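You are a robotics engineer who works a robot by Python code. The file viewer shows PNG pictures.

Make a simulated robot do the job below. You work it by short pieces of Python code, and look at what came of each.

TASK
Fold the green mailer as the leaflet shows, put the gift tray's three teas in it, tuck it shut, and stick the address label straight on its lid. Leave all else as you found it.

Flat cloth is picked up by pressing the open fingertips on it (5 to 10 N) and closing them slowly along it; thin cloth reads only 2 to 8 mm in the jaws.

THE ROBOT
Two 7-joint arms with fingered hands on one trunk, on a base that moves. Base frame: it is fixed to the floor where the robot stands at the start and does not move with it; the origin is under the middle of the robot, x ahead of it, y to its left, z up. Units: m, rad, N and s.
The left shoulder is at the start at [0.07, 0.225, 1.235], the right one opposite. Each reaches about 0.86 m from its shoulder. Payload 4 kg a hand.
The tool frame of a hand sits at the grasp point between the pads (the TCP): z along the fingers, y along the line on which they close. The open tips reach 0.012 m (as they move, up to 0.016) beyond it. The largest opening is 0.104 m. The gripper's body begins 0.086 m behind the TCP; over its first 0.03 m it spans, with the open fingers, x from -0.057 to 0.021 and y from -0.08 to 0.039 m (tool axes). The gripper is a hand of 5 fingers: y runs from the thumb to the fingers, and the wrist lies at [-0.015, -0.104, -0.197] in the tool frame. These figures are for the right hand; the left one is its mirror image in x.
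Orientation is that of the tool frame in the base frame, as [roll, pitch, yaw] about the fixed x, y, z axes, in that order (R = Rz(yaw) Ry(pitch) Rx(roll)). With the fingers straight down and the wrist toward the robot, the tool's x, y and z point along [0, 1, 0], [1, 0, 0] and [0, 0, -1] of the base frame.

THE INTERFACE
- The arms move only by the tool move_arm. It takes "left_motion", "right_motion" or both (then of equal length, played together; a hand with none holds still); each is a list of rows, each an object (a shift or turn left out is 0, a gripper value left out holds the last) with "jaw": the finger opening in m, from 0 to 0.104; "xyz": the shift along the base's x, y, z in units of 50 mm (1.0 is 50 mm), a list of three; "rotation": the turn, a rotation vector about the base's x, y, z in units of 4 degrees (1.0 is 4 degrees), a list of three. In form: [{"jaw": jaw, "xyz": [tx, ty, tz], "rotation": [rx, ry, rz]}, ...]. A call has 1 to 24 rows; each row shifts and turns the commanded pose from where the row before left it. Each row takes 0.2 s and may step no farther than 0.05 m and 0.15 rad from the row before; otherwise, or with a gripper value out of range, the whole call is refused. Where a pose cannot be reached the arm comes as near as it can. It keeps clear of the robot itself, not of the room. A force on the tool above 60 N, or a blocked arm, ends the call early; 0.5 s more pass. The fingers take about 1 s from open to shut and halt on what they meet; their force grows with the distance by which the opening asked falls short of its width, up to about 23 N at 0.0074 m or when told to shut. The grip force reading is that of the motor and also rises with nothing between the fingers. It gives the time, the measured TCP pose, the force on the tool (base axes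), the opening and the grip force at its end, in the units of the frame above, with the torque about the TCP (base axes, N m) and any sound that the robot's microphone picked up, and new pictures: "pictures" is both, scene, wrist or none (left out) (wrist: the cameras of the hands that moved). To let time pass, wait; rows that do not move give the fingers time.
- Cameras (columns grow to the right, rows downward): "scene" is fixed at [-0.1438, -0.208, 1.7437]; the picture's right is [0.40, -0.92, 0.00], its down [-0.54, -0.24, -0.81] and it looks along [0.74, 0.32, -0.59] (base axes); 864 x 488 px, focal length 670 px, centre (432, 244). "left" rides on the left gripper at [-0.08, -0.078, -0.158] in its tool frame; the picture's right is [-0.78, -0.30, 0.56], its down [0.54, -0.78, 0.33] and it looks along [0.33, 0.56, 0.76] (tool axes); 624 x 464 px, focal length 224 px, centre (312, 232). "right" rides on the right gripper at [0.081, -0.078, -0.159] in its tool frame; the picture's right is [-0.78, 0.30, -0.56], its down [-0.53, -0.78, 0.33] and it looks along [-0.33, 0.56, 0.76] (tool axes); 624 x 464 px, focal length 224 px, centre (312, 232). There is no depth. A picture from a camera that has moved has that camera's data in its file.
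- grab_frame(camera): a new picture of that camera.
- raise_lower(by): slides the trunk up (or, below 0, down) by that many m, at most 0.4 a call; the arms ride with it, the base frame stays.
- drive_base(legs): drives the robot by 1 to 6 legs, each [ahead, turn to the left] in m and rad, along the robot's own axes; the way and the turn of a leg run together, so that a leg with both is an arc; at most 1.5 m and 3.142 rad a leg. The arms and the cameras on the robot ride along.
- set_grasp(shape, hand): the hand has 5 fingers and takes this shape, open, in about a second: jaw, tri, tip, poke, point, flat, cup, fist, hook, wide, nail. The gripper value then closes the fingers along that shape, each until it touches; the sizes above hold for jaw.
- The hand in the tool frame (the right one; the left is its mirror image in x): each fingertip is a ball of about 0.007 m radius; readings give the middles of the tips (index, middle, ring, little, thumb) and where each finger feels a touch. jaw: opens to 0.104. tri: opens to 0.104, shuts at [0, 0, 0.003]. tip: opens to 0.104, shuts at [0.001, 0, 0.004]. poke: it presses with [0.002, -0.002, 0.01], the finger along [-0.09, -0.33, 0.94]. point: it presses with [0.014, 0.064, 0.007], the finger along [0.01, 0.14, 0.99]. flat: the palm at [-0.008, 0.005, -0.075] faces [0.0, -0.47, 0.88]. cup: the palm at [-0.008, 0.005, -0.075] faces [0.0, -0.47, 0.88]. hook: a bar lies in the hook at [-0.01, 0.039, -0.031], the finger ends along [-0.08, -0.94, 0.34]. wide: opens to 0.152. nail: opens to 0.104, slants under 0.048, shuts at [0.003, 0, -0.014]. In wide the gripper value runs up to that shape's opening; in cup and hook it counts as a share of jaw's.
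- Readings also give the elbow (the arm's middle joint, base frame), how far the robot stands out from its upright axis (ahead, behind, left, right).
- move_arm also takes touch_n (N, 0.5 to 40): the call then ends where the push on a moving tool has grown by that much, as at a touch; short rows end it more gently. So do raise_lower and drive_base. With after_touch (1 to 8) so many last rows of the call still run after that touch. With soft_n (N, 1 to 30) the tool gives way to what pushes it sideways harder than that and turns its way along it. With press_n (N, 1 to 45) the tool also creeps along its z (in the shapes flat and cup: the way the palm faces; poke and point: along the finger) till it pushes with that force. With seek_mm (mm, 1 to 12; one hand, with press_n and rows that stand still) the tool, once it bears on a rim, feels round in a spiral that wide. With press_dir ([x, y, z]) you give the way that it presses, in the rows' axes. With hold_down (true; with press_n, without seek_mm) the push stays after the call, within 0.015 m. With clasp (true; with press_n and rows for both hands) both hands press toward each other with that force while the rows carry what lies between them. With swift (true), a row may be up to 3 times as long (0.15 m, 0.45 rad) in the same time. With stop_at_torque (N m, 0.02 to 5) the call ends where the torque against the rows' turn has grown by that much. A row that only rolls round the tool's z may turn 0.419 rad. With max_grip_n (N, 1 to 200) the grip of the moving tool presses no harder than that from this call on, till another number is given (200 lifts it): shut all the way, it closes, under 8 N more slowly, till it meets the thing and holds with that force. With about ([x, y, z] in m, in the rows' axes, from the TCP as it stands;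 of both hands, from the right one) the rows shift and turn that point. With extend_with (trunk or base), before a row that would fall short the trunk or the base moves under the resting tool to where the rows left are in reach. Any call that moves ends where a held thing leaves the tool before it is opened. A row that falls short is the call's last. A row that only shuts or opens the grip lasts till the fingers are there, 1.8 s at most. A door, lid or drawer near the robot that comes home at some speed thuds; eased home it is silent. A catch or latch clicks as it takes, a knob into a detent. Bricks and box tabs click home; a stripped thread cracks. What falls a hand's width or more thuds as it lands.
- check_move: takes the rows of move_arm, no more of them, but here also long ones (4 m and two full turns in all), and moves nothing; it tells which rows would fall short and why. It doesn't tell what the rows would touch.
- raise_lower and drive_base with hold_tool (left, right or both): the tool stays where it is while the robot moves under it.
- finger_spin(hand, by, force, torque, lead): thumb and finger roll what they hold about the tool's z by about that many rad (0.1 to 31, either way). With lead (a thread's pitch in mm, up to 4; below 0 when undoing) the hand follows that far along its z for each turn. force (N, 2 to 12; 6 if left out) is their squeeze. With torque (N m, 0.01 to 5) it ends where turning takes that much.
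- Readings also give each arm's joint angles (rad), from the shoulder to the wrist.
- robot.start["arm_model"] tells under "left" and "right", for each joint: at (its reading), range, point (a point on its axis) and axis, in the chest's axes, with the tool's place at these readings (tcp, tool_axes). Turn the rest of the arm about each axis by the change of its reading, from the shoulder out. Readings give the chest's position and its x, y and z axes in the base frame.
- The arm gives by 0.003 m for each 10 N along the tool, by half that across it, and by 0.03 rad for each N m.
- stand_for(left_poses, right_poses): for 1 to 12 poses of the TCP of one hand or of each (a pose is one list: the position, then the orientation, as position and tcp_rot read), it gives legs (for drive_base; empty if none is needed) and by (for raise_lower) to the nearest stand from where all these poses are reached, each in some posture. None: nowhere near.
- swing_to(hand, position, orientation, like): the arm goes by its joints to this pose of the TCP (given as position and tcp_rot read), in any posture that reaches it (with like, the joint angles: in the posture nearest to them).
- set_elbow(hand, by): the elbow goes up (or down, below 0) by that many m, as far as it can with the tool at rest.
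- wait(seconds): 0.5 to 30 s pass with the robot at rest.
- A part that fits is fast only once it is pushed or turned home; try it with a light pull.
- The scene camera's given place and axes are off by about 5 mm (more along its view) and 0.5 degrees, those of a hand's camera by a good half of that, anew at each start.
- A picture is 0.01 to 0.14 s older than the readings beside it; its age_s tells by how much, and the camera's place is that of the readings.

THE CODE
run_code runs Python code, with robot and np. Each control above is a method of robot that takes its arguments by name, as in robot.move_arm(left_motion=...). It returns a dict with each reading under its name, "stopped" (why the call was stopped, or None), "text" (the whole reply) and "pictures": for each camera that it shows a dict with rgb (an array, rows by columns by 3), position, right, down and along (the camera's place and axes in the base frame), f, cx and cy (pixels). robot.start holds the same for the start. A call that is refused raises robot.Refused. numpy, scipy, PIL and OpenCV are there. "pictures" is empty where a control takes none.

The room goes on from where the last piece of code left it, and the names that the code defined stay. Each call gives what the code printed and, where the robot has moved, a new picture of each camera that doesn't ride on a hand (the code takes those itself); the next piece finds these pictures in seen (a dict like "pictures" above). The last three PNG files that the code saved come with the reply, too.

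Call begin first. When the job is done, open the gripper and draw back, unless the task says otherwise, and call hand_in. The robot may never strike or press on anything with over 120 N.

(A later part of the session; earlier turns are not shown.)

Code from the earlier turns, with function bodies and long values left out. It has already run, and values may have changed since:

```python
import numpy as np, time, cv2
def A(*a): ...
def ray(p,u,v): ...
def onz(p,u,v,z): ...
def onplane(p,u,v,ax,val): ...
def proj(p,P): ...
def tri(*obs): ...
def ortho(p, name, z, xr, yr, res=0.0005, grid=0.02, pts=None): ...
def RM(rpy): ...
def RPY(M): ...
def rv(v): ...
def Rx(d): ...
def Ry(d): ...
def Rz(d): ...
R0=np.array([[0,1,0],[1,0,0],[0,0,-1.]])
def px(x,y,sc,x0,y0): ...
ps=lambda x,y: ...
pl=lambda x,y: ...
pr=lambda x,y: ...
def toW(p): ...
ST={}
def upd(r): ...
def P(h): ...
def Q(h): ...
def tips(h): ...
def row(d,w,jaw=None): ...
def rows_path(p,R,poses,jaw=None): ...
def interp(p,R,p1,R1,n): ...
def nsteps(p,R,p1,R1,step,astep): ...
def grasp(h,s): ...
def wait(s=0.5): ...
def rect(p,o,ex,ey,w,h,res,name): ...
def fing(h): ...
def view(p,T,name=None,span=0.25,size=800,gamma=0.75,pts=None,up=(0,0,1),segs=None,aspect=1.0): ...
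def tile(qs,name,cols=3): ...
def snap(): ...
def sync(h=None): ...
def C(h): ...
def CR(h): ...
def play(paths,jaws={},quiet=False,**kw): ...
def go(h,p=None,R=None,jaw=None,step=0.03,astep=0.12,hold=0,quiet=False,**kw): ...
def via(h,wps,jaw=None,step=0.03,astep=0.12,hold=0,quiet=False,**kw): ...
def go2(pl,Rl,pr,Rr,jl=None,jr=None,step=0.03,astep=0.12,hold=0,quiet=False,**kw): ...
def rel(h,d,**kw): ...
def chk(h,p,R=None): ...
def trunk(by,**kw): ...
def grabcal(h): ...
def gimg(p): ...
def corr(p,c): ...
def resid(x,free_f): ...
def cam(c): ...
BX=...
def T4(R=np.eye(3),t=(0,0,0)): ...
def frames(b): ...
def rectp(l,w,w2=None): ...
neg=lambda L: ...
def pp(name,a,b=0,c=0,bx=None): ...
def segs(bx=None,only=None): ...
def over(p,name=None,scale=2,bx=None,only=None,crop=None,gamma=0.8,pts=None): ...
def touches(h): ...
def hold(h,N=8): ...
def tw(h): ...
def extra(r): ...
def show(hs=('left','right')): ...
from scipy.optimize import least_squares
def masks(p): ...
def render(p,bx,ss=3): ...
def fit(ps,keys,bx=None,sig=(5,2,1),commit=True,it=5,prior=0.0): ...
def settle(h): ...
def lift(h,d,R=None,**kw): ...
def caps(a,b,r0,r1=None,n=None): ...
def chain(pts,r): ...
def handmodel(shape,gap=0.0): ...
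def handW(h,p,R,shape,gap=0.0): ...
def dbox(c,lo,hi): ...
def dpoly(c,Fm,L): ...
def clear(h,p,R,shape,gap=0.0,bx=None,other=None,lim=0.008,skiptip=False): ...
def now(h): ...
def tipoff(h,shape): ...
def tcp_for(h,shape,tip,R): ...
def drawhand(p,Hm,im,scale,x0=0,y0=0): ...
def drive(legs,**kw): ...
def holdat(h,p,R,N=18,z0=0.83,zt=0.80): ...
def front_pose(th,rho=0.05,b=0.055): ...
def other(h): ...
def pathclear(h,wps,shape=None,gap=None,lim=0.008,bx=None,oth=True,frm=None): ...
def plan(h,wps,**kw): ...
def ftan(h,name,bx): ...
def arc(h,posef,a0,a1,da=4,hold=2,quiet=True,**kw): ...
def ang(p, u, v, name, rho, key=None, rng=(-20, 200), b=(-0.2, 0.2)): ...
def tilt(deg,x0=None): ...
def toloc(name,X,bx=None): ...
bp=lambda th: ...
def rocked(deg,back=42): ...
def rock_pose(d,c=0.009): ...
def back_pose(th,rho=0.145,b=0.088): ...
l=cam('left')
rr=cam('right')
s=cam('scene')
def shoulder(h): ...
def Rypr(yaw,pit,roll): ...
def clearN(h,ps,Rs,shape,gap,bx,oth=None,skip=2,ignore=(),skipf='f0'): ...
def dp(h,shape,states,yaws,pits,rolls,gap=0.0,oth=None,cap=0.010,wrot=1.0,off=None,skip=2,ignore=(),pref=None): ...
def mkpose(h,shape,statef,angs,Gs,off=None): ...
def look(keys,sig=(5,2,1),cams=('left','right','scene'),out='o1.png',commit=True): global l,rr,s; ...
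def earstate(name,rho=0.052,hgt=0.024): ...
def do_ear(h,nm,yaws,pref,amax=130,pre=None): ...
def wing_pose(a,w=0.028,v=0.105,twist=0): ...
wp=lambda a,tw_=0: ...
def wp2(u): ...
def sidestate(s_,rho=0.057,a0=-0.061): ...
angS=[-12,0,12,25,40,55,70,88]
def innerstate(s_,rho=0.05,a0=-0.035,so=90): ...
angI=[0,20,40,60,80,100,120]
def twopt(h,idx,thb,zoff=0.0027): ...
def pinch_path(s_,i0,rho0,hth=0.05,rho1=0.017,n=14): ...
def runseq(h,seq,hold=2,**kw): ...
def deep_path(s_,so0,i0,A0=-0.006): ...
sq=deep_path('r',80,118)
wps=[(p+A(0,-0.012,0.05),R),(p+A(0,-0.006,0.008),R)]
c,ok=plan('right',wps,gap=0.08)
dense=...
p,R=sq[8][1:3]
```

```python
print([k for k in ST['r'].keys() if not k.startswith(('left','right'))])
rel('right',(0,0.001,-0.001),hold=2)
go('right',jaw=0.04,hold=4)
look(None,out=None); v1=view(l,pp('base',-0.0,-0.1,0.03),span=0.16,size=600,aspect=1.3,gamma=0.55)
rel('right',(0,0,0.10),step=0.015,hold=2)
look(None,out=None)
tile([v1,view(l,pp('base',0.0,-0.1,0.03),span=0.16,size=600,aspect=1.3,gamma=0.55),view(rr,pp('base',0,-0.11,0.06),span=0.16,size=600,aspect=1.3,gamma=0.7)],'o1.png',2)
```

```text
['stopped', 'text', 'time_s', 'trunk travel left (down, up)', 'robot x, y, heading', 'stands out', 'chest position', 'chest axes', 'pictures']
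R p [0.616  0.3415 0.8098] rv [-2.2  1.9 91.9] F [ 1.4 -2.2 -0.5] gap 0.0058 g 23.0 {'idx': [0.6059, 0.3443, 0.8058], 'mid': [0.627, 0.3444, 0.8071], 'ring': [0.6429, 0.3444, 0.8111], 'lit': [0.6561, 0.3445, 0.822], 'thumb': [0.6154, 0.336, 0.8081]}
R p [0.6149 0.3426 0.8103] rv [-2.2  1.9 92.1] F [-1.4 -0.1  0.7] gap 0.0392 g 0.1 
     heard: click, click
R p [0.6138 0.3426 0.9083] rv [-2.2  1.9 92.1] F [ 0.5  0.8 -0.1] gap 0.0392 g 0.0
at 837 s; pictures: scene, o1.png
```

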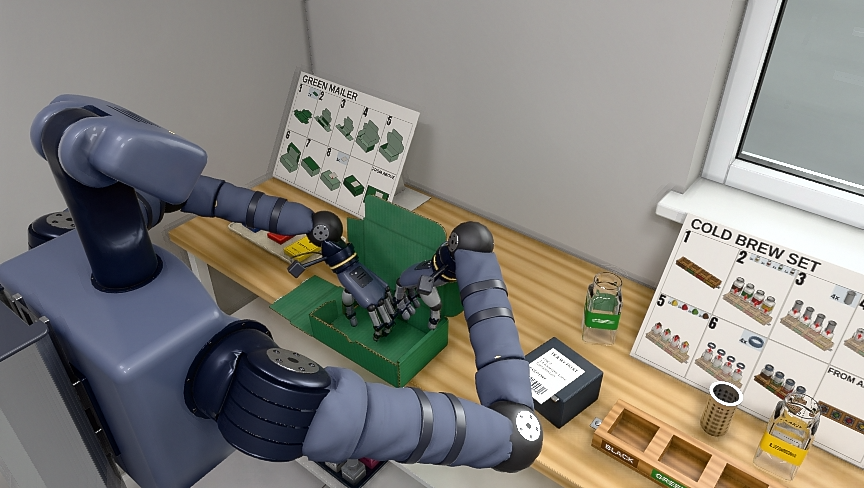

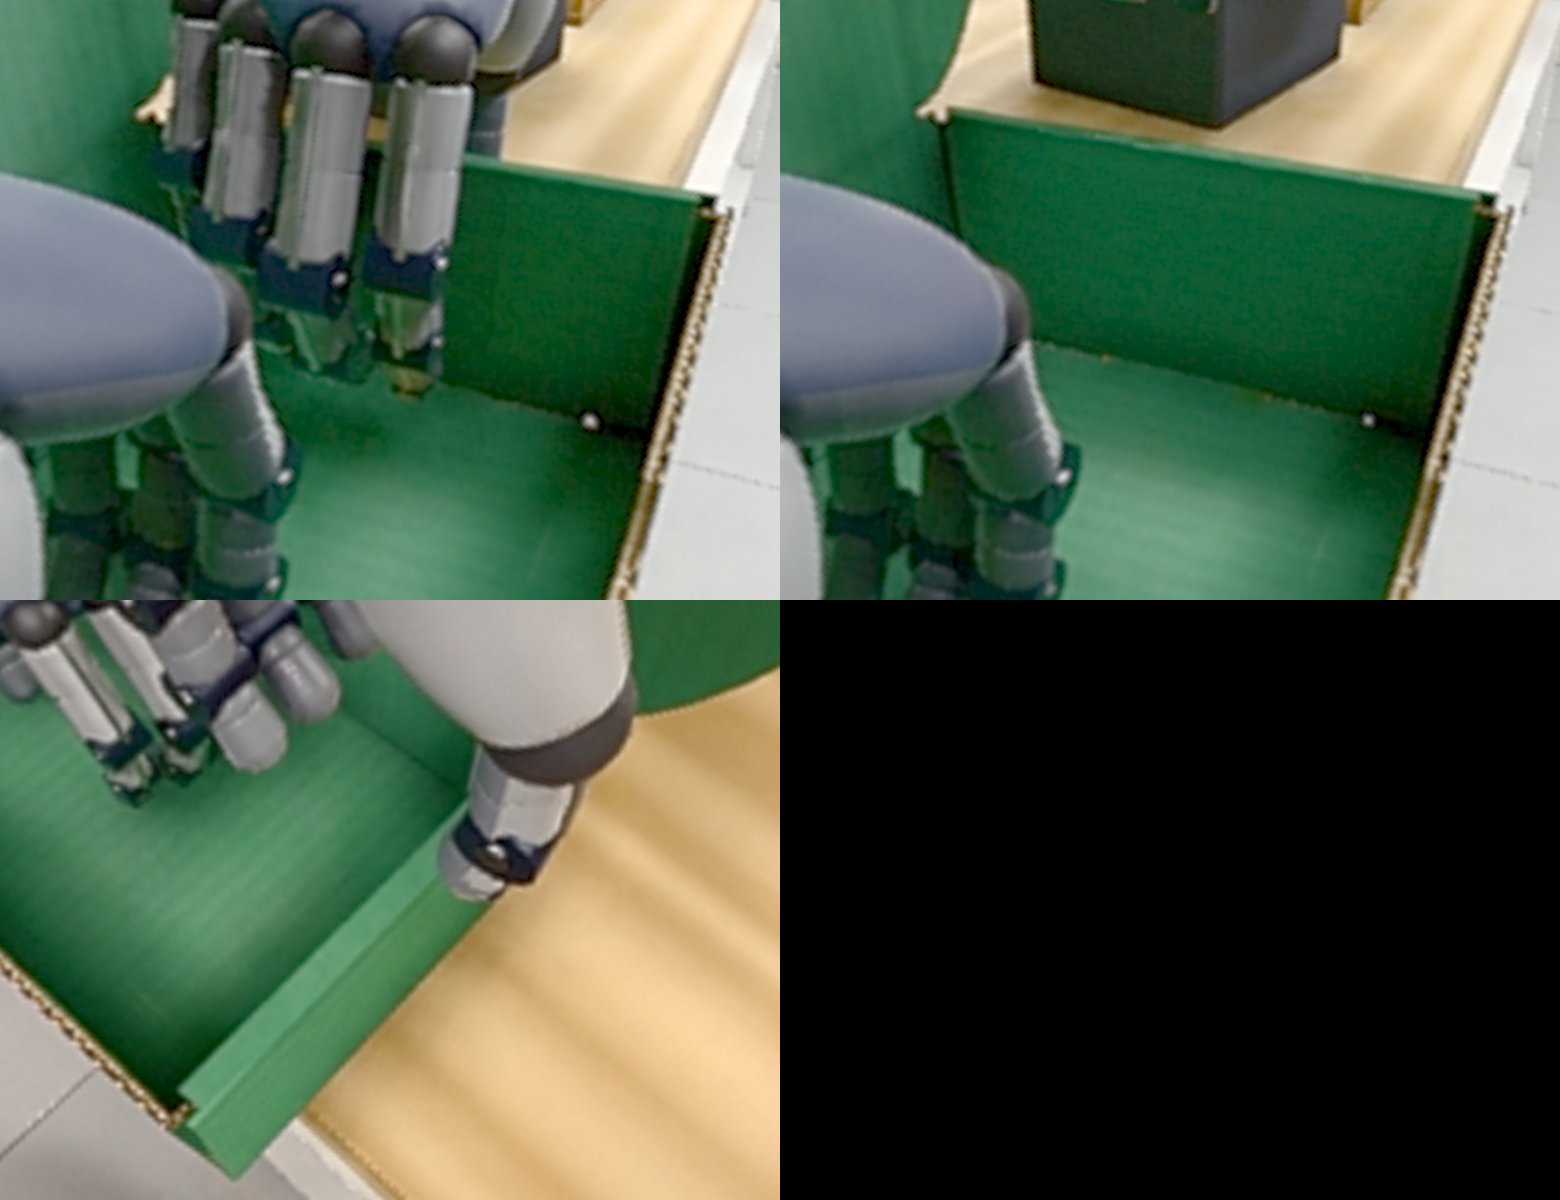

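```python
BX.update(sr=90,ir=180,ebr=90,efr=90,front=84,y=0.454)
lift('left',(0,0.0,0.11))
go('left',A(0.56,0.68,0.93),Rz(-55)@R0,quiet=True)
grasp('left','point')
RRh=Rz(90)@Ry(-1)@R0
p=pp('base',-0.003,-0.04,0.02)
wps=[(p+A(0,0,0.10),RRh),(p,RRh)]; c,ok=plan('right',wps,gap=0.05)
if ok and all(v[0]>3 for v in c.values()):
    via('right',wps,jaw=0.05,quiet=True,hold=1); settle('right')
    rel('right',(0,0,-0.016),step=0.002,touch_n=3,quiet=True); hold('right',22)
look(['x','y','yaw'],commit=False)
```

```text
!! off by [-0.001   0.0003 -0.0132] 0.7793054960933388
clear: {} | every row is in reach
R p [0.6167 0.4126 0.7952] rv [ 0.4 -0.4 90. ] F [-0.6 -1.2  1.5] gap 0.0495 g 0.0 {'thumb': [0.6128, 0.3763, 0.7834]}
    stopped in row 5 (right hand): the force on the tool changed by as much as was asked 
R p [0.6175 0.4139 0.7946] rv [ 0.2 -0.5 90.1] F [-0.5 -0.6 22.8] gap 0.0511 g 0.0 {'idx': [0.6071, 0.4478, 0.7824], 'thumb': [0.6139, 0.3764, 0.7836]}
fit {'x': 0.621, 'y': 0.4539, 'yaw': 0.8} cost 2048.5 info [21.81 30.12 28.4 ]
at 849 s; pictures: scene, o1.png
```

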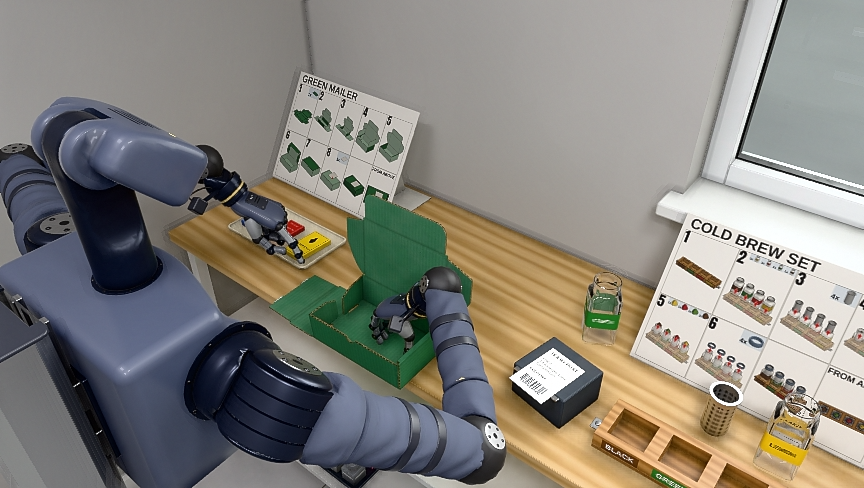

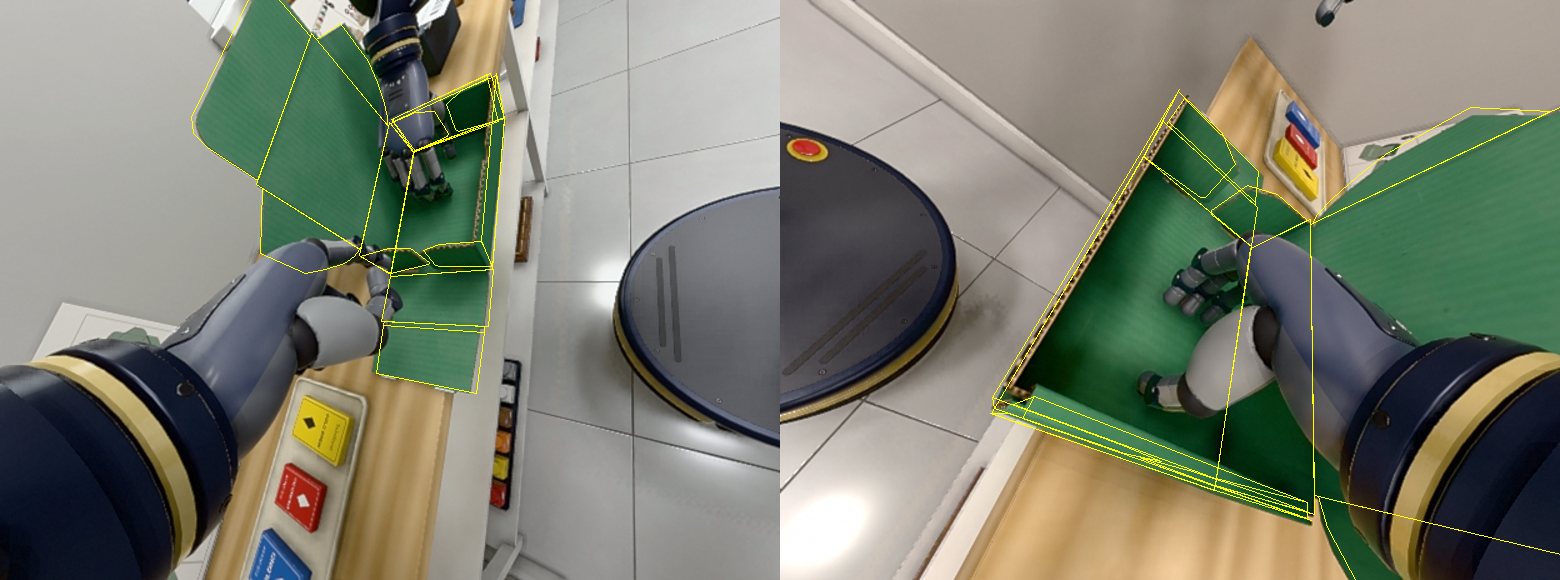

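```python
BX.update(x=0.621,y=0.4539,yaw=0.8,front=85)
sf=sidestate('l',a0=-0.059); print(sf(0)[1])
Gs=dp('left','point',[sf(a) for a in angS],range(-70,20,10),(-85,-75,-65,-55,-45,-35),(-20,0,20),oth=now('right'),pref=(-25,-65,0))
pf=mkpose('left','point',sf,angS,Gs); p,R,_=pf(-12)
wps=[(A(0.53,0.77,0.89),Rz(-50)@Ry(-25)@R0),(A(0.49,0.78,0.77),Rz(-45)@Ry(-65)@R0),(A(0.485,0.76,0.72),R),(p+A(-0.04,0.01,-0.003),R),(p,R)]
c,ok=plan('left',wps); t=chk('left',wps+[pf(a)[:2] for a in angS[1:]]); print(t)
if 'every' in t and all(v[0]>2 for v in c.values()):
    via('left',wps[:-1],step=0.025,quiet=True); settle('left'); go('left',p,R,step=0.01,hold=1); print(ST['left']['el'])
    arc('left',pf,-12,20,da=3); show('left')
    if ST['left']['F'][2]<-1:
        arc('left',pf,20,60,da=3); show('left'); arc('left',pf,60,88,da=3); show(); BX['sl']=87
    look(None)
```

```text
[0.5596 0.6266 0.772 ]
dp [((-40, -85, 0), 13), ((-20, -85, -20), 2), ((-20, -85, -20), 4), ((-20, -85, -20), 5), ((-20, -75, -20), 6), ((-40, -75, 0), 7), ((-40, -75, 0), 8), ((-40, -75, 0), 9)]
clear: {} | every row is in reach
every row is in reach
L p [0.5643 0.6362 0.7019] rv [-29.8 -81.6 -32.5] F [-0.4  0.7 -0.1] gap 0.0 g 0.0 
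[0.2187 0.6757 0.8242]
L p [0.5663 0.637  0.7316] rv [-31.2 -81.1 -31.1] F [-0.6  0.2 -2.6] gap 0.0961 g 0.0 {'idx': [0.5634, 0.6185, 0.7994]}
L p [0.5657 0.6261 0.7682] rv [-26.2 -72.2 -33.7] F [-0.3  1.3 -0.5] gap 0.0961 g 0.0 {'idx': [0.5713, 0.5988, 0.8318]}
L p [0.5653 0.6    0.7804] rv [-26.2 -72.2 -33.7] F [0.6 1.1 0.2] gap 0.0002 g 0.0 {'idx': [0.5696, 0.5719, 0.8465]}
R p [0.6176 0.4122 0.7953] rv [ 0.2 -0.5 90. ] F [-0.7 -2.1 22.5] gap 0.0498 g 0.1 {'idx': [0.6079, 0.4469, 0.7834], 'thumb': [0.613, 0.3753, 0.7838]}
at 867 s; pictures: scene, o1.png
```

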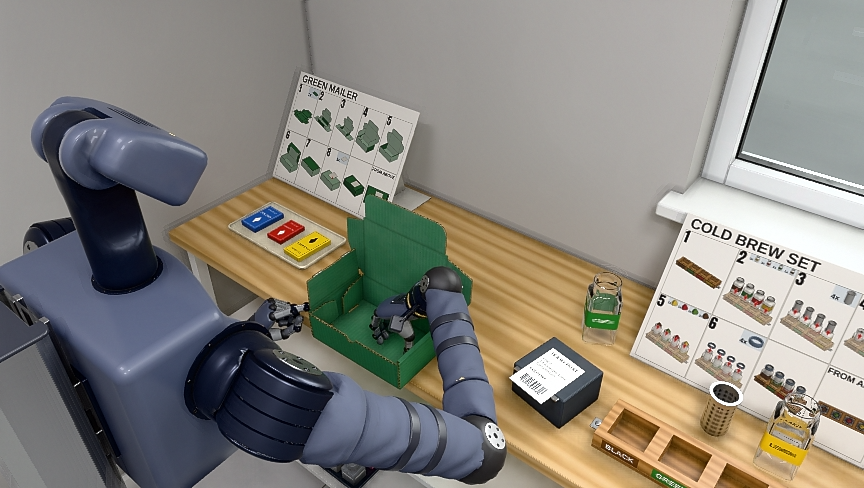

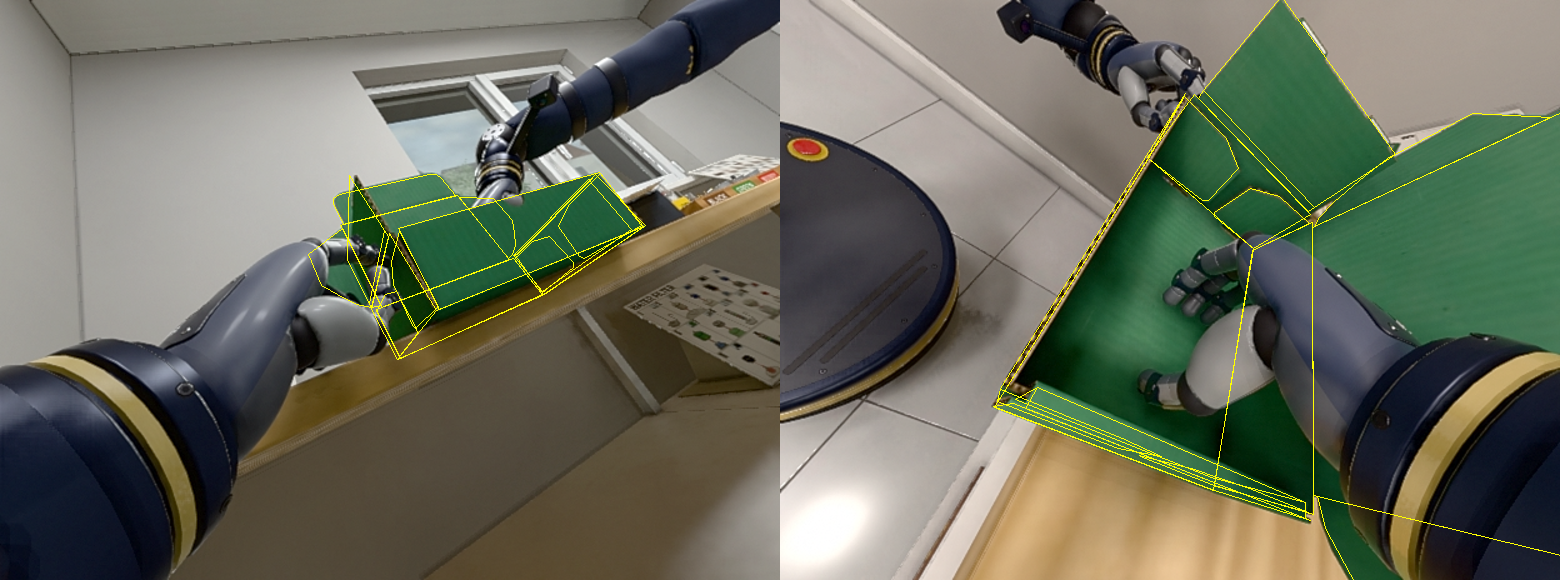

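```python
BX.update(sl=89,il=0)
sfi=innerstate('l')
Gi=dp('left','point',[sfi(a) for a in angI],range(-100,10,10),(-65,-55,-45,-35,-25,-15,-5,5,15),(-20,0,20),oth=now('right'),pref=(-55,-30,0))
pfi=mkpose('left','point',sfi,angI,Gi); p,R,_=pfi(0)
t=chk('left',[pfi(a)[:2] for a in angI]); print(t)
if 'every' in t:
    t0=tips('left')[0]; t1=sfi(0)[1]
    Rm=interp(C('left'),CR('left'),p,R,2)[0][1]
    via('left',[(tcp_for('left','point',t0+A(0,0.008,0),CR('left')),None),(tcp_for('left','point',(t0+t1)/2+A(0,0.012,0),Rm),Rm),(p+A(0,0.012,0),R),(p,R)],step=0.008,astep=0.08,hold=1)
    arc('left',pfi,0,60,da=3); show('left')
    arc('left',pfi,60,88,da=3); show('left')
    BX.update(sl=90,il=88); look(None,out=None)
    tile([view(rr,pp('base',0,0.09,0.05),span=0.17,size=600,aspect=1.3),over(l,scale=3,crop=(170,130,430,330))],'o1.png',2)
```

```text
dp [((-60, -25, 0), 8), ((-60, -25, 0), 11), ((-60, -25, 0), 13), ((-60, -15, 0), 13), ((-60, -5, 0), 13), ((-60, 5, 0), 13), ((-60, 15, 0), 10)]
every row is in reach
L p [0.5689 0.6332 0.882 ] rv [-13.1 -22.8 -59.2] F [-0.3  1.5  0.5] gap 0.0002 g 0.1 {'idx': [0.5845, 0.5682, 0.9063]}
L p [0.5678 0.5858 0.8751] rv [ -7.9 -14.2 -59.6] F [0.4 0.9 3. ] gap 0.096 g 0.0 {'idx': [0.584, 0.5177, 0.8887]}
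L p [0.5653 0.5758 0.868 ] rv [ -1.   -1.3 -60.1] F [ 0.1 -0.3  1.6] gap 0.0001 g 0.0 {'idx': [0.5853, 0.5102, 0.8642]}
at 878 s; pictures: scene, o1.png
```

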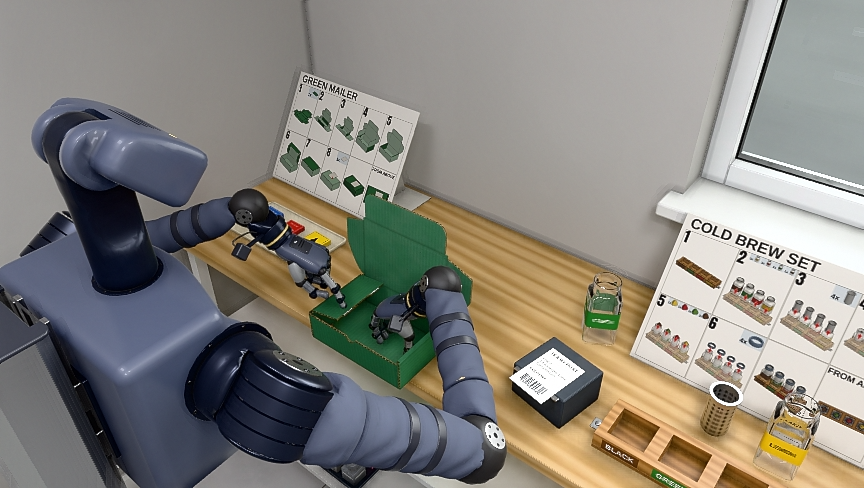

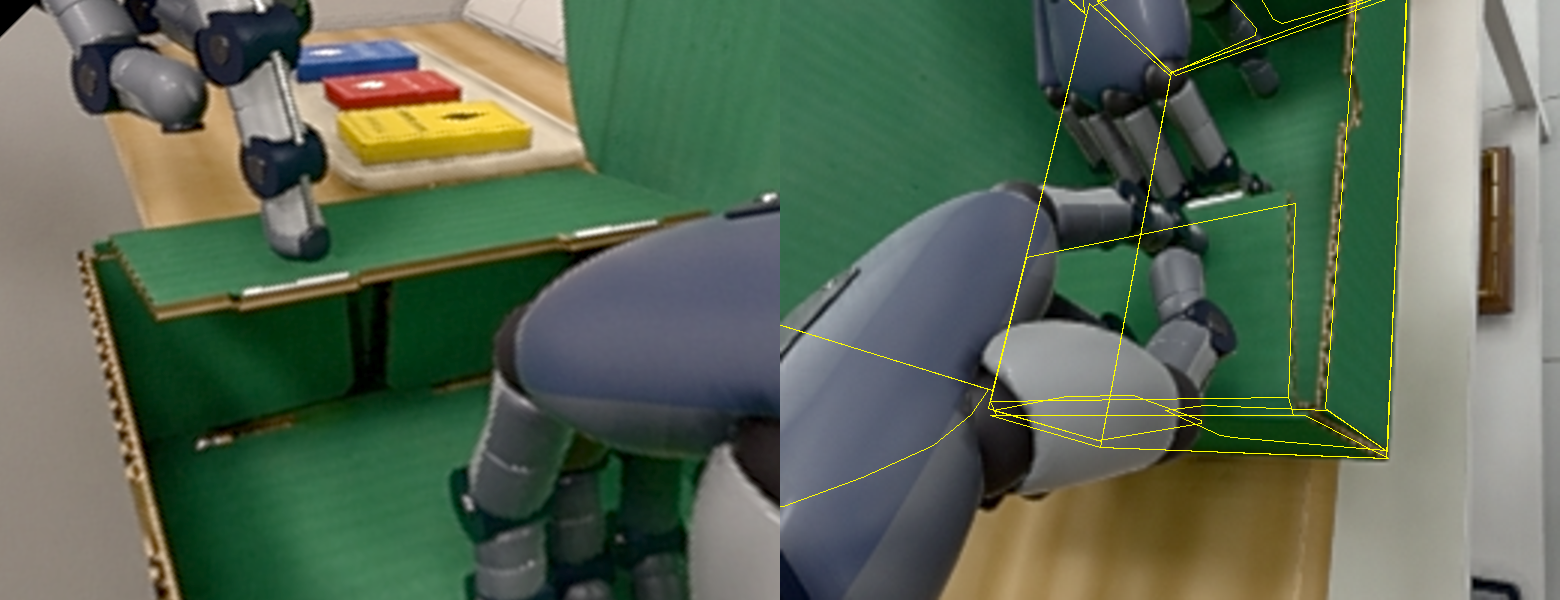

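```python
arc('left',pfi,88,120,da=3); show('left')
BX.update(il=118,sl=91)
Rq=Rypr(-90+BX['yaw'],14,0)
t=pp('il',0.048,0.025,-0.0085); p=tcp_for('left','point',t,Rq)
print(clear('left',p,Rq,'point',other=now('right'),skiptip=True),chk('left',p,Rq))
tp=tips('left')[0]; Rc=CR('left'); path=[(tcp_for('left','point',tp+(t-tp)*u,Ri),Ri) for u,(_,Ri) in zip(np.linspace(0,1,13)[1:],interp(p,Rc,p,Rq,12))]
play({'left':path+[path[-1]]})
grasp('left','tip'); show('left')
PP=pinch_path('l',119,0.048)
i_now,t_now=tips('left')[[0,4]]
seq=[]
for u in np.linspace(0,1,9)[1:]:
    thb=t_now+(PP[0][2]-t_now)*A(u,u**1.5,u**0.8); seq.append((PP[0][0],)+twopt('left',i_now+(PP[0][1]-i_now)*u,thb))
sB=[(bx,)+twopt('left',i_,t_) for bx,i_,t_ in PP[1:]]
tt=chk('left',[(p,R) for _,p,R,_ in seq+sB]); print(tt)
if 'every' in tt:
    runseq('left',seq); runseq('left',[sB[0],sB[1],sB[2],sB[3],sB[4]]); print(tips('left')[[0,4]])
    look(None,out=None)
    tile([view(rr,pp('base',0,0.09,0.05),span=0.17,size=600,aspect=1.3),over(l,scale=3,crop=(170,130,430,330),only=['front'])],'o1.png',2)
```

```text
L p [0.5655 0.5737 0.8552] rv [  7.5  13.4 -59.7] F [ 0.2 -0.8  0.5] gap 0.0001 g 0.1 {'idx': [0.5837, 0.5157, 0.8337]}
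{} every row is in reach
L p [0.6075 0.5765 0.8562] rv [ 10.8  10.7 -88.7] F [-1.7 -0.6  1.1] gap 0.0001 g 0.0 {'idx': [0.5943, 0.5169, 0.8354]}
L p [0.6074 0.5764 0.8564] rv [ 10.7  10.8 -88.8] F [-1.  -0.7  2.1] gap 0.094 g 0.1 {'idx': [0.6053, 0.5184, 0.8348]}
every row is in reach
L p [0.611  0.5503 0.8378] rv [ -3.7  -4.2 -89. ] F [-0.2  5.4  0.3] gap 0.0378 g 5.1 {'idx': [0.6082, 0.5314, 0.8289], 'thumb': [0.6094, 0.5696, 0.8332]}
L p [0.6091 0.5569 0.8371] rv [ -1.5  -1.5 -89.1] F [-0.8 -3.6  1.3] gap 0.028 g 5.6 {'idx': [0.609, 0.5395, 0.8294], 'thumb': [0.609, 0.5722, 0.8341]}
[[0.6094 0.535  0.8341]
 [0.6088 0.578  0.8337]]
at 891 s; pictures: scene, o1.png
```

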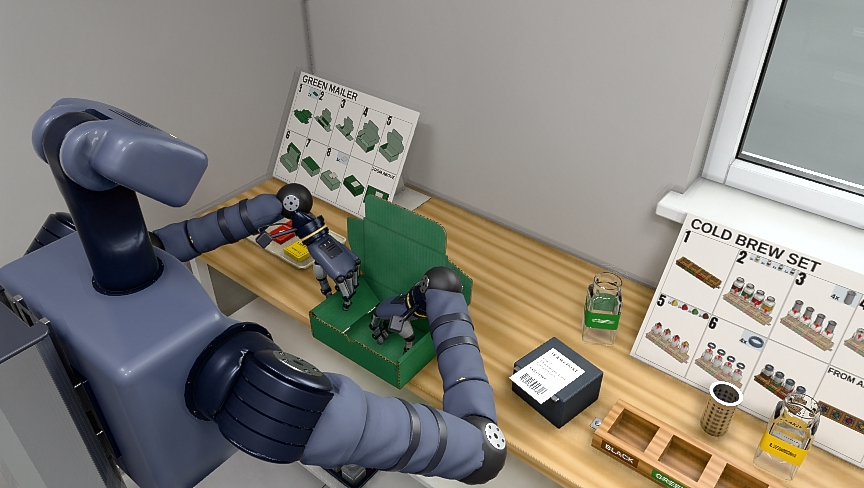

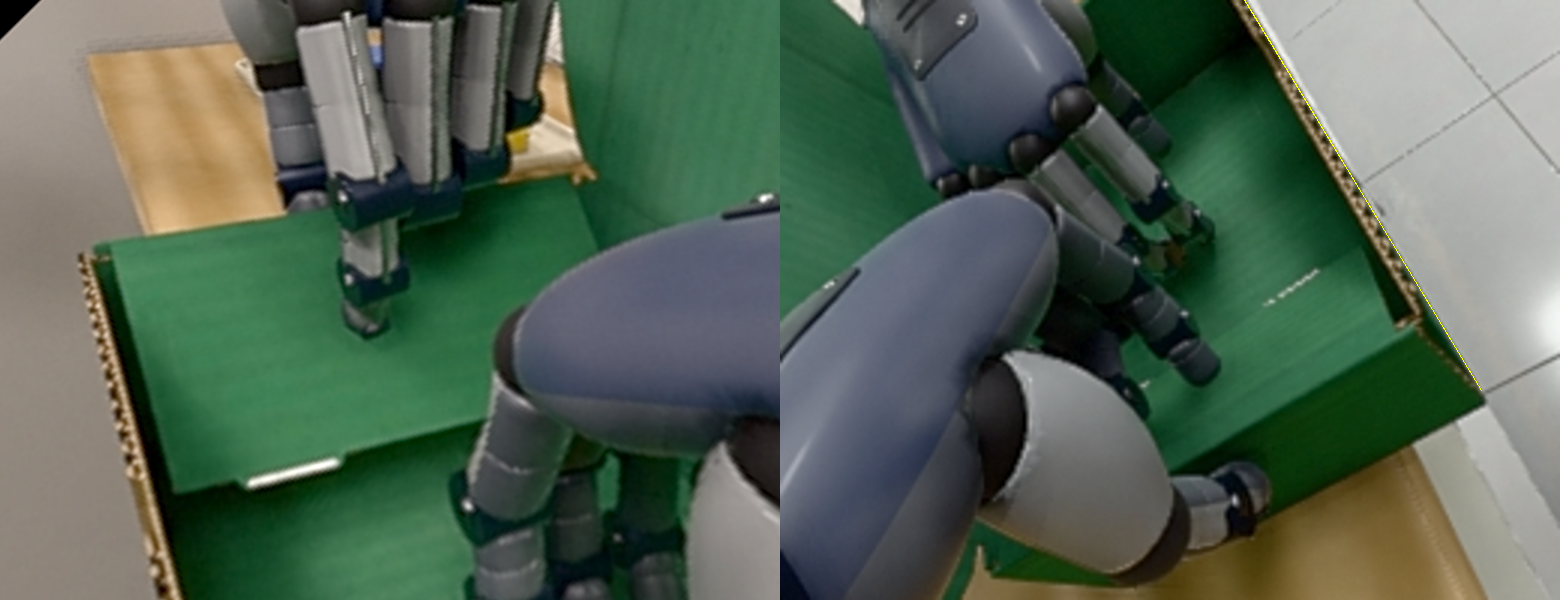

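```python
rel('left',(0,-0.001,-0.001),jaw=0.034,hold=2,quiet=True)
p=C('left'); R=CR('left')
play({'left':[(p+A(0,0.008*u,-0.001*u),R) for u in (0.3,0.6,0.85,1,1,1,1)]},{'left':0.0},max_grip_n=200); print(tips('left')[[0,4]])
look(None,out=None); v1=view(rr,pp('base',0,0.09,0.04),span=0.17,size=600,aspect=1.3)
rel('left',(0,-0.01,0.002),jaw=0.045,step=0.004,hold=3)
rel('left',(0,0.0,0.012),jaw=0.075,step=0.004,hold=2,quiet=True)
rel('left',(0,0.01,0.06),jaw=0.10,step=0.01,hold=2,quiet=True)
grasp('left','jaw')
BX.update(sl=80,il=118,ebl=92); look(None,out=None)
tile([v1,view(rr,pp('base',0,0.09,0.04),span=0.17,size=600,aspect=1.3,segs=segs(only=['il','sl'])),over(l,scale=3,crop=(170,170,430,370),only=['front','il','sl'])],'o1.png',2)
```

```text
L p [0.61   0.5633 0.8361] rv [ -1.3  -1.2 -89.2] F [ 0.3 -5.   1.2] gap 0.028 g 5.3 {'idx': [0.6109, 0.5441, 0.8298], 'thumb': [0.611, 0.572, 0.8339]}
[[0.6099 0.5398 0.8328]
 [0.6096 0.5792 0.834 ]]
L p [0.6096 0.554  0.8377] rv [ -1.3  -1.2 -89.1] F [0.7 0.5 1.7] gap 0.0505 g 0.1 {'idx': [0.6101, 0.5224, 0.8294]}
at 901 s; pictures: scene, o1.png
```

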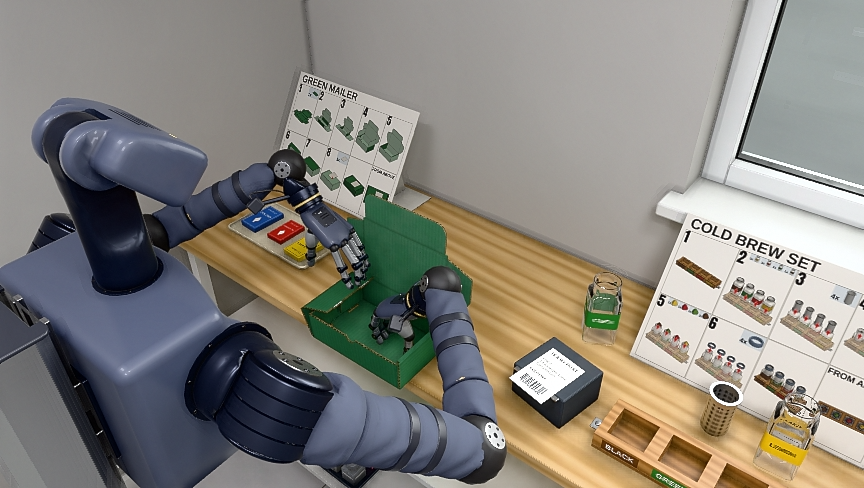

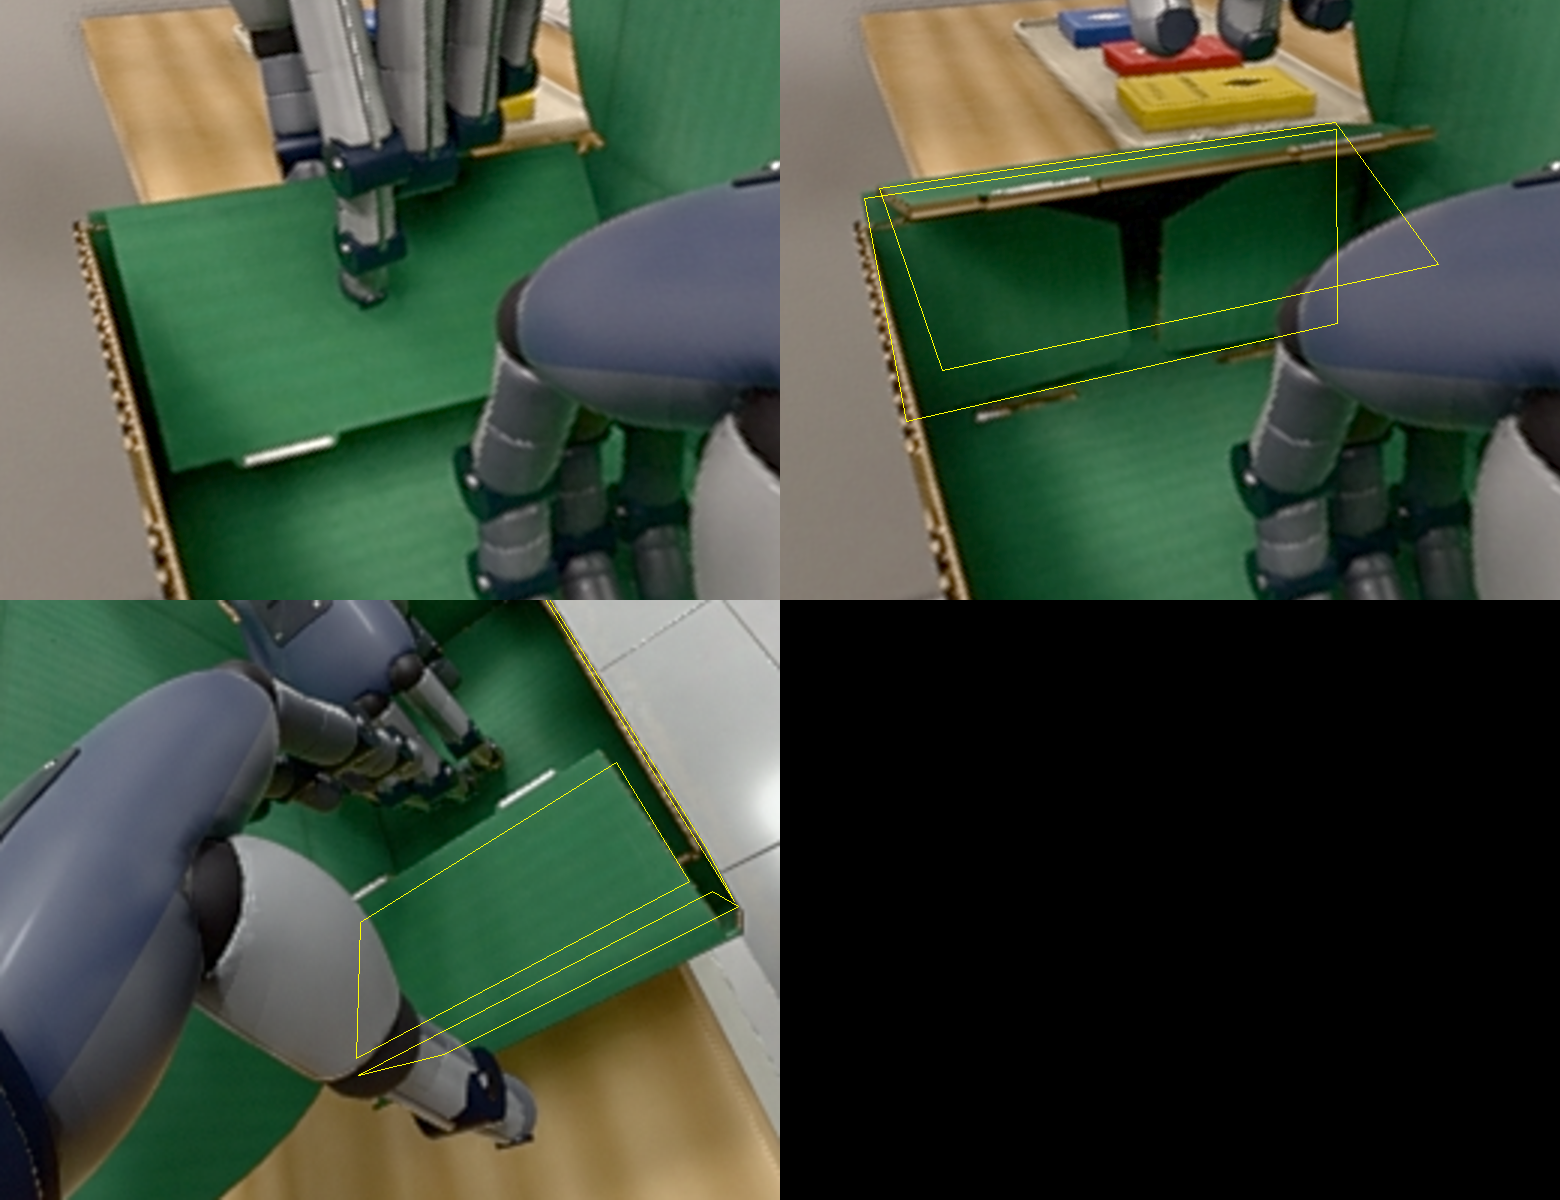

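```python
def mirror_err(so,i):
    bx={**BX,'sl':so,'il':i}
    e1=proj(l,pp('il',0.066,0.068,-0.001,bx))-A(170+602/3,170+150/3)
    e2=proj(l,pp('sl',0.069,0.075,-0.001,bx))-A(170+742/3,170+335/3)
    return np.r_[e1,e2]
so=least_squares(lambda v:mirror_err(*v),[70,97]); print(so.x,so.fun)
so0,i0=so.x; BX.update(sl=so0,il=i0)
def deep_path2(s_,keys,A0=-0.006):
    sg=1 if s_=='r' else -1; out=[]
    for so,i,rho,hth in keys:
        bx={**BX,'s'+s_:so,'i'+s_:i}
        out.append((bx,)+twopt(None,pp('i'+s_,rho,sg*A0,-0.008,bx),pp('s'+s_,hth,sg*A0,-0.0085,bx),0.003))
    return out
keys=[(so0,i0,0.054,0.048),(80,i0+5,0.054,0.045),(89,110,0.054,0.04),(90,120,0.054,0.036),(90,130,0.053,0.033),(90,140,0.052,0.03),(90,150,0.051,0.028),(90,160,0.049,0.027),(90,170,0.047,0.027),(90,180,0.044,0.027)]
sq=deep_path2('l',keys)
for bx,p,R,g in sq: print(round(bx['il']),np.round(p,3),round(g,3),np.round(R[2,1],2),clear('left',p,R,'jaw',g,bx=bx,other=now('right'),lim=0.0))
_,p,R,g=sq[0]
wps=[(p+A(0,0.012,0.04),R),(p+A(0,0.006,0.006),R)]
c,ok=plan('left',wps,gap=0.085); tt=chk('left',wps+[(p,R) for _,p,R,_ in sq]); print(tt)
if 'every' in tt and all(v[0]>0 for v in c.values()) and abs(so.fun).max()<4:
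    via('left',wps[:1],jaw=0.085,quiet=True,hold=1); settle('left'); go('left',*wps[1],step=0.01,hold=1)
    runseq('left',[sq[0]]+dense(sq[0:4],2)); look(None,out=None); v1=view(rr,pp('base',0,0.09,0.04),span=0.17,size=600,aspect=1.3)
    runseq('left',dense(sq[3:7],2)); print(tips('left')[[0,1,4]])
    BX.update(sl=90,il=150); look(None,out=None)
    tile([v1,view(rr,pp('base',0,0.09,0.04),span=0.17,size=600,aspect=1.3)],'o1.png',2)
```

```text
[68.6073 97.2399] [-0.9643  1.4183 -0.6286 -0.279 ]
97 [0.613 0.571 0.849] 0.059 0.68 {'f1/il': -1}
102 [0.614 0.557 0.844] 0.058 0.5 {'f1/il': -1}
110 [0.614 0.547 0.835] 0.057 0.32 {'f1/il': -1}
120 [0.614 0.547 0.828] 0.053 0.24 {'f1/il': -1}
130 [0.614 0.549 0.822] 0.047 0.18 {'f1/il': -1}
140 [0.614 0.552 0.817] 0.04 0.12 {'f1/il': -1}
150 [0.614 0.555 0.813] 0.033 0.05 {'th/sl': 0, 'f1/il': -1}
160 [0.614 0.559 0.811] 0.025 -0.0 {'th/sl': 0, 'f1/il': -1}
170 [0.613 0.563 0.81 ] 0.017 -0.07 {'th/sl': 0, 'f1/il': -1}
180 [0.613 0.567 0.81 ] 0.009 -0.09 {'th/sl': 0, 'f1/il': -1}
clear: {} | every row is in reach
every row is in reach
L p [0.6147 0.5774 0.8548] rv [-33.3 -33.4 -84.5] F [ 0.  -0.1  0.5] gap 0.0857 g 0.1 
L p [0.6144 0.5466 0.8291] rv [-11.  -11.  -88.7] F [ 0.2 -0.8  1.1] gap 0.0533 g 0.0 {'mid': [0.6306, 0.5128, 0.8255]}
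L p [0.615  0.5579 0.8144] rv [ -2.5  -2.  -88.8] F [-0.8  3.4  4.2] gap 0.0299 g 3.0 {'idx': [0.6092, 0.5432, 0.8092], 'mid': [0.6268, 0.5416, 0.8088], 'thumb': [0.6145, 0.5723, 0.811]}
[[0.6099 0.5376 0.8122]
 [0.6265 0.5366 0.8121]
 [0.6143 0.5788 0.8118]]
at 913 s; pictures: scene, o1.png
```

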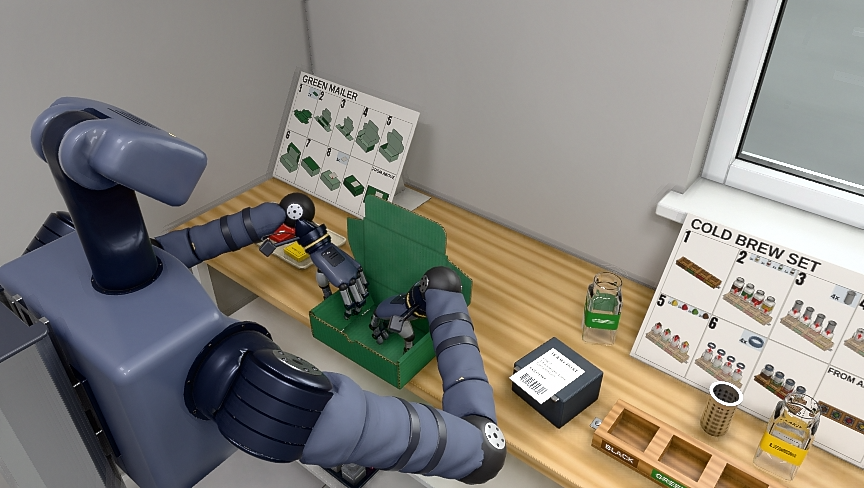

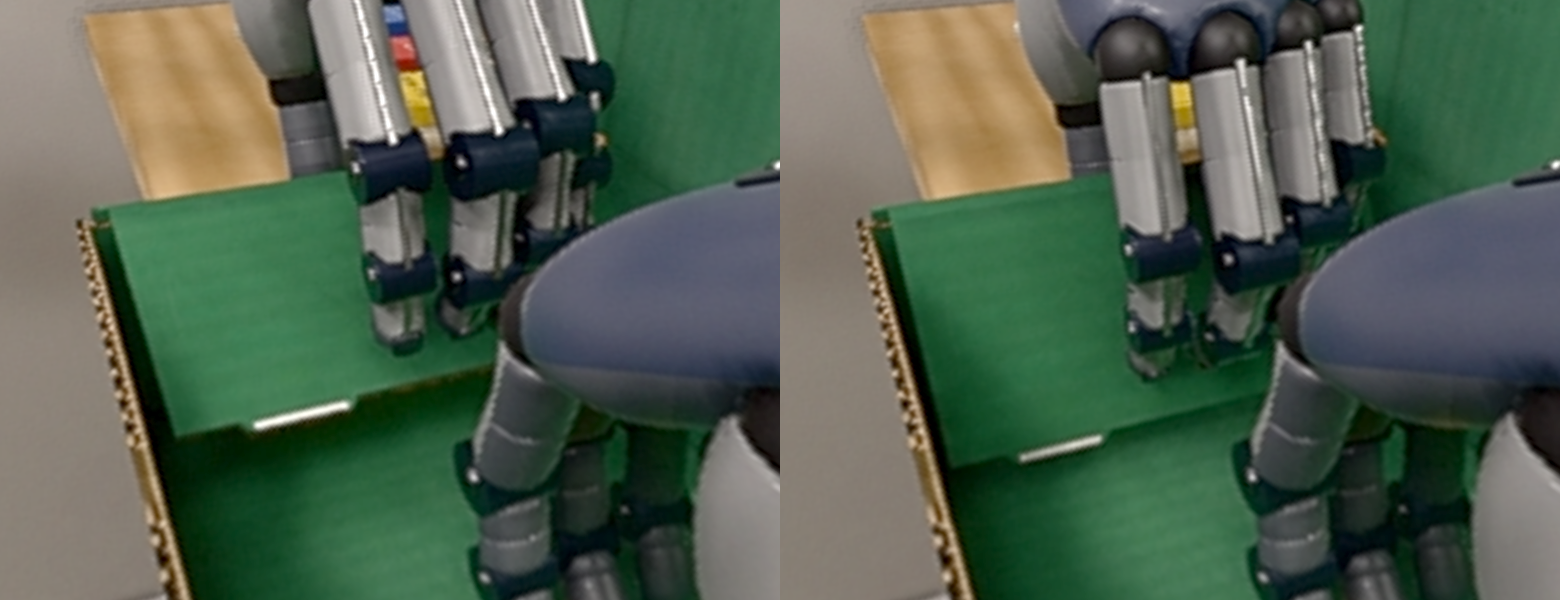

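```python
import inspect
show()
print(BX)
for s_ in sq[6:]:
    print(s_[0]['il'], s_[0]['sl'], np.round(s_[1],4), s_[3])
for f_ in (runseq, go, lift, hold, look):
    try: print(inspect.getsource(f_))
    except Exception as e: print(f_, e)
```

```text
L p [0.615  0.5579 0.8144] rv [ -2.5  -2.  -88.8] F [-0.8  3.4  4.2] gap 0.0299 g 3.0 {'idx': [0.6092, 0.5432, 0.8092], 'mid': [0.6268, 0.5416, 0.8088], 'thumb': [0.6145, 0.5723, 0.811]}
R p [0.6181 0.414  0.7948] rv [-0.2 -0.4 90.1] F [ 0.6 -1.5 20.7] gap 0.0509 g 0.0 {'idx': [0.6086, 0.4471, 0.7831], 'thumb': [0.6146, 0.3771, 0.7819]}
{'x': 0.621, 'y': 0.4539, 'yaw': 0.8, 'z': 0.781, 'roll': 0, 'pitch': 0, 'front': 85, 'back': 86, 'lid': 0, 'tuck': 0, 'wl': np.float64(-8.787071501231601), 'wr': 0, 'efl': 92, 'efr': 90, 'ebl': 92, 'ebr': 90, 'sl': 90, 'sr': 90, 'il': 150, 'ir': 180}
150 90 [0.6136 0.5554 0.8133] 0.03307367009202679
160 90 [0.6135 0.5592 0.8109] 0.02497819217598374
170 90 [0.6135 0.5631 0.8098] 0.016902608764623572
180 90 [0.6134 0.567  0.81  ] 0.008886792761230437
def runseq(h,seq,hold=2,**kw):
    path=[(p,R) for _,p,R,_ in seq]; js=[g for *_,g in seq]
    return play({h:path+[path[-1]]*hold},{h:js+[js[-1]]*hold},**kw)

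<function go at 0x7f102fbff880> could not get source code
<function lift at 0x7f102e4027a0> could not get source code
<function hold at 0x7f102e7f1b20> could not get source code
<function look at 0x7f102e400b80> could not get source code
at 913 s; pictures: none, as the robot has not moved
```

```python
r=runseq('left',[sq[7],sq[8][:3]+(0.019,)])
show()
look(None)
tile([l['rgb'],rr['rgb'],s['rgb']],'t.png',2)
```

```text
L p [0.6136 0.5613 0.8116] rv [  3.1   3.3 -89. ] F [ 1.7 -1.9  2.9] gap 0.0224 g 15.6 {'idx': [0.6077, 0.5489, 0.8059], 'mid': [0.6261, 0.5475, 0.8028], 'ring': [0.6421, 0.5495, 0.809], 'thumb': [0.6136, 0.5723, 0.8115]}
L p [0.6136 0.5613 0.8116] rv [  3.1   3.3 -89. ] F [ 1.7 -1.9  2.9] gap 0.0224 g 15.6 {'idx': [0.6077, 0.5489, 0.8059], 'mid': [0.6261, 0.5475, 0.8028], 'ring': [0.6421, 0.5495, 0.809], 'thumb': [0.6136, 0.5723, 0.8115]}
R p [0.6186 0.4135 0.795 ] rv [-0.2 -0.4 90.1] F [-0.5 -1.2 22.3] gap 0.051 g 0.1 {'thumb': [0.6146, 0.3782, 0.7832]}
Traceback (most recent call last):
  File "code103", line 4, in <module>
    tile([l['rgb'],rr['rgb'],s['rgb']],'t.png',2)
    ~~~~^^^^^^^^^^^^^^^^^^^^^^^^^^^^^^^^^^^^^^^^^
AttributeError: 'numpy.ndarray' object has no attribute 'width'
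at 914 s; pictures: scene, o1.png
```

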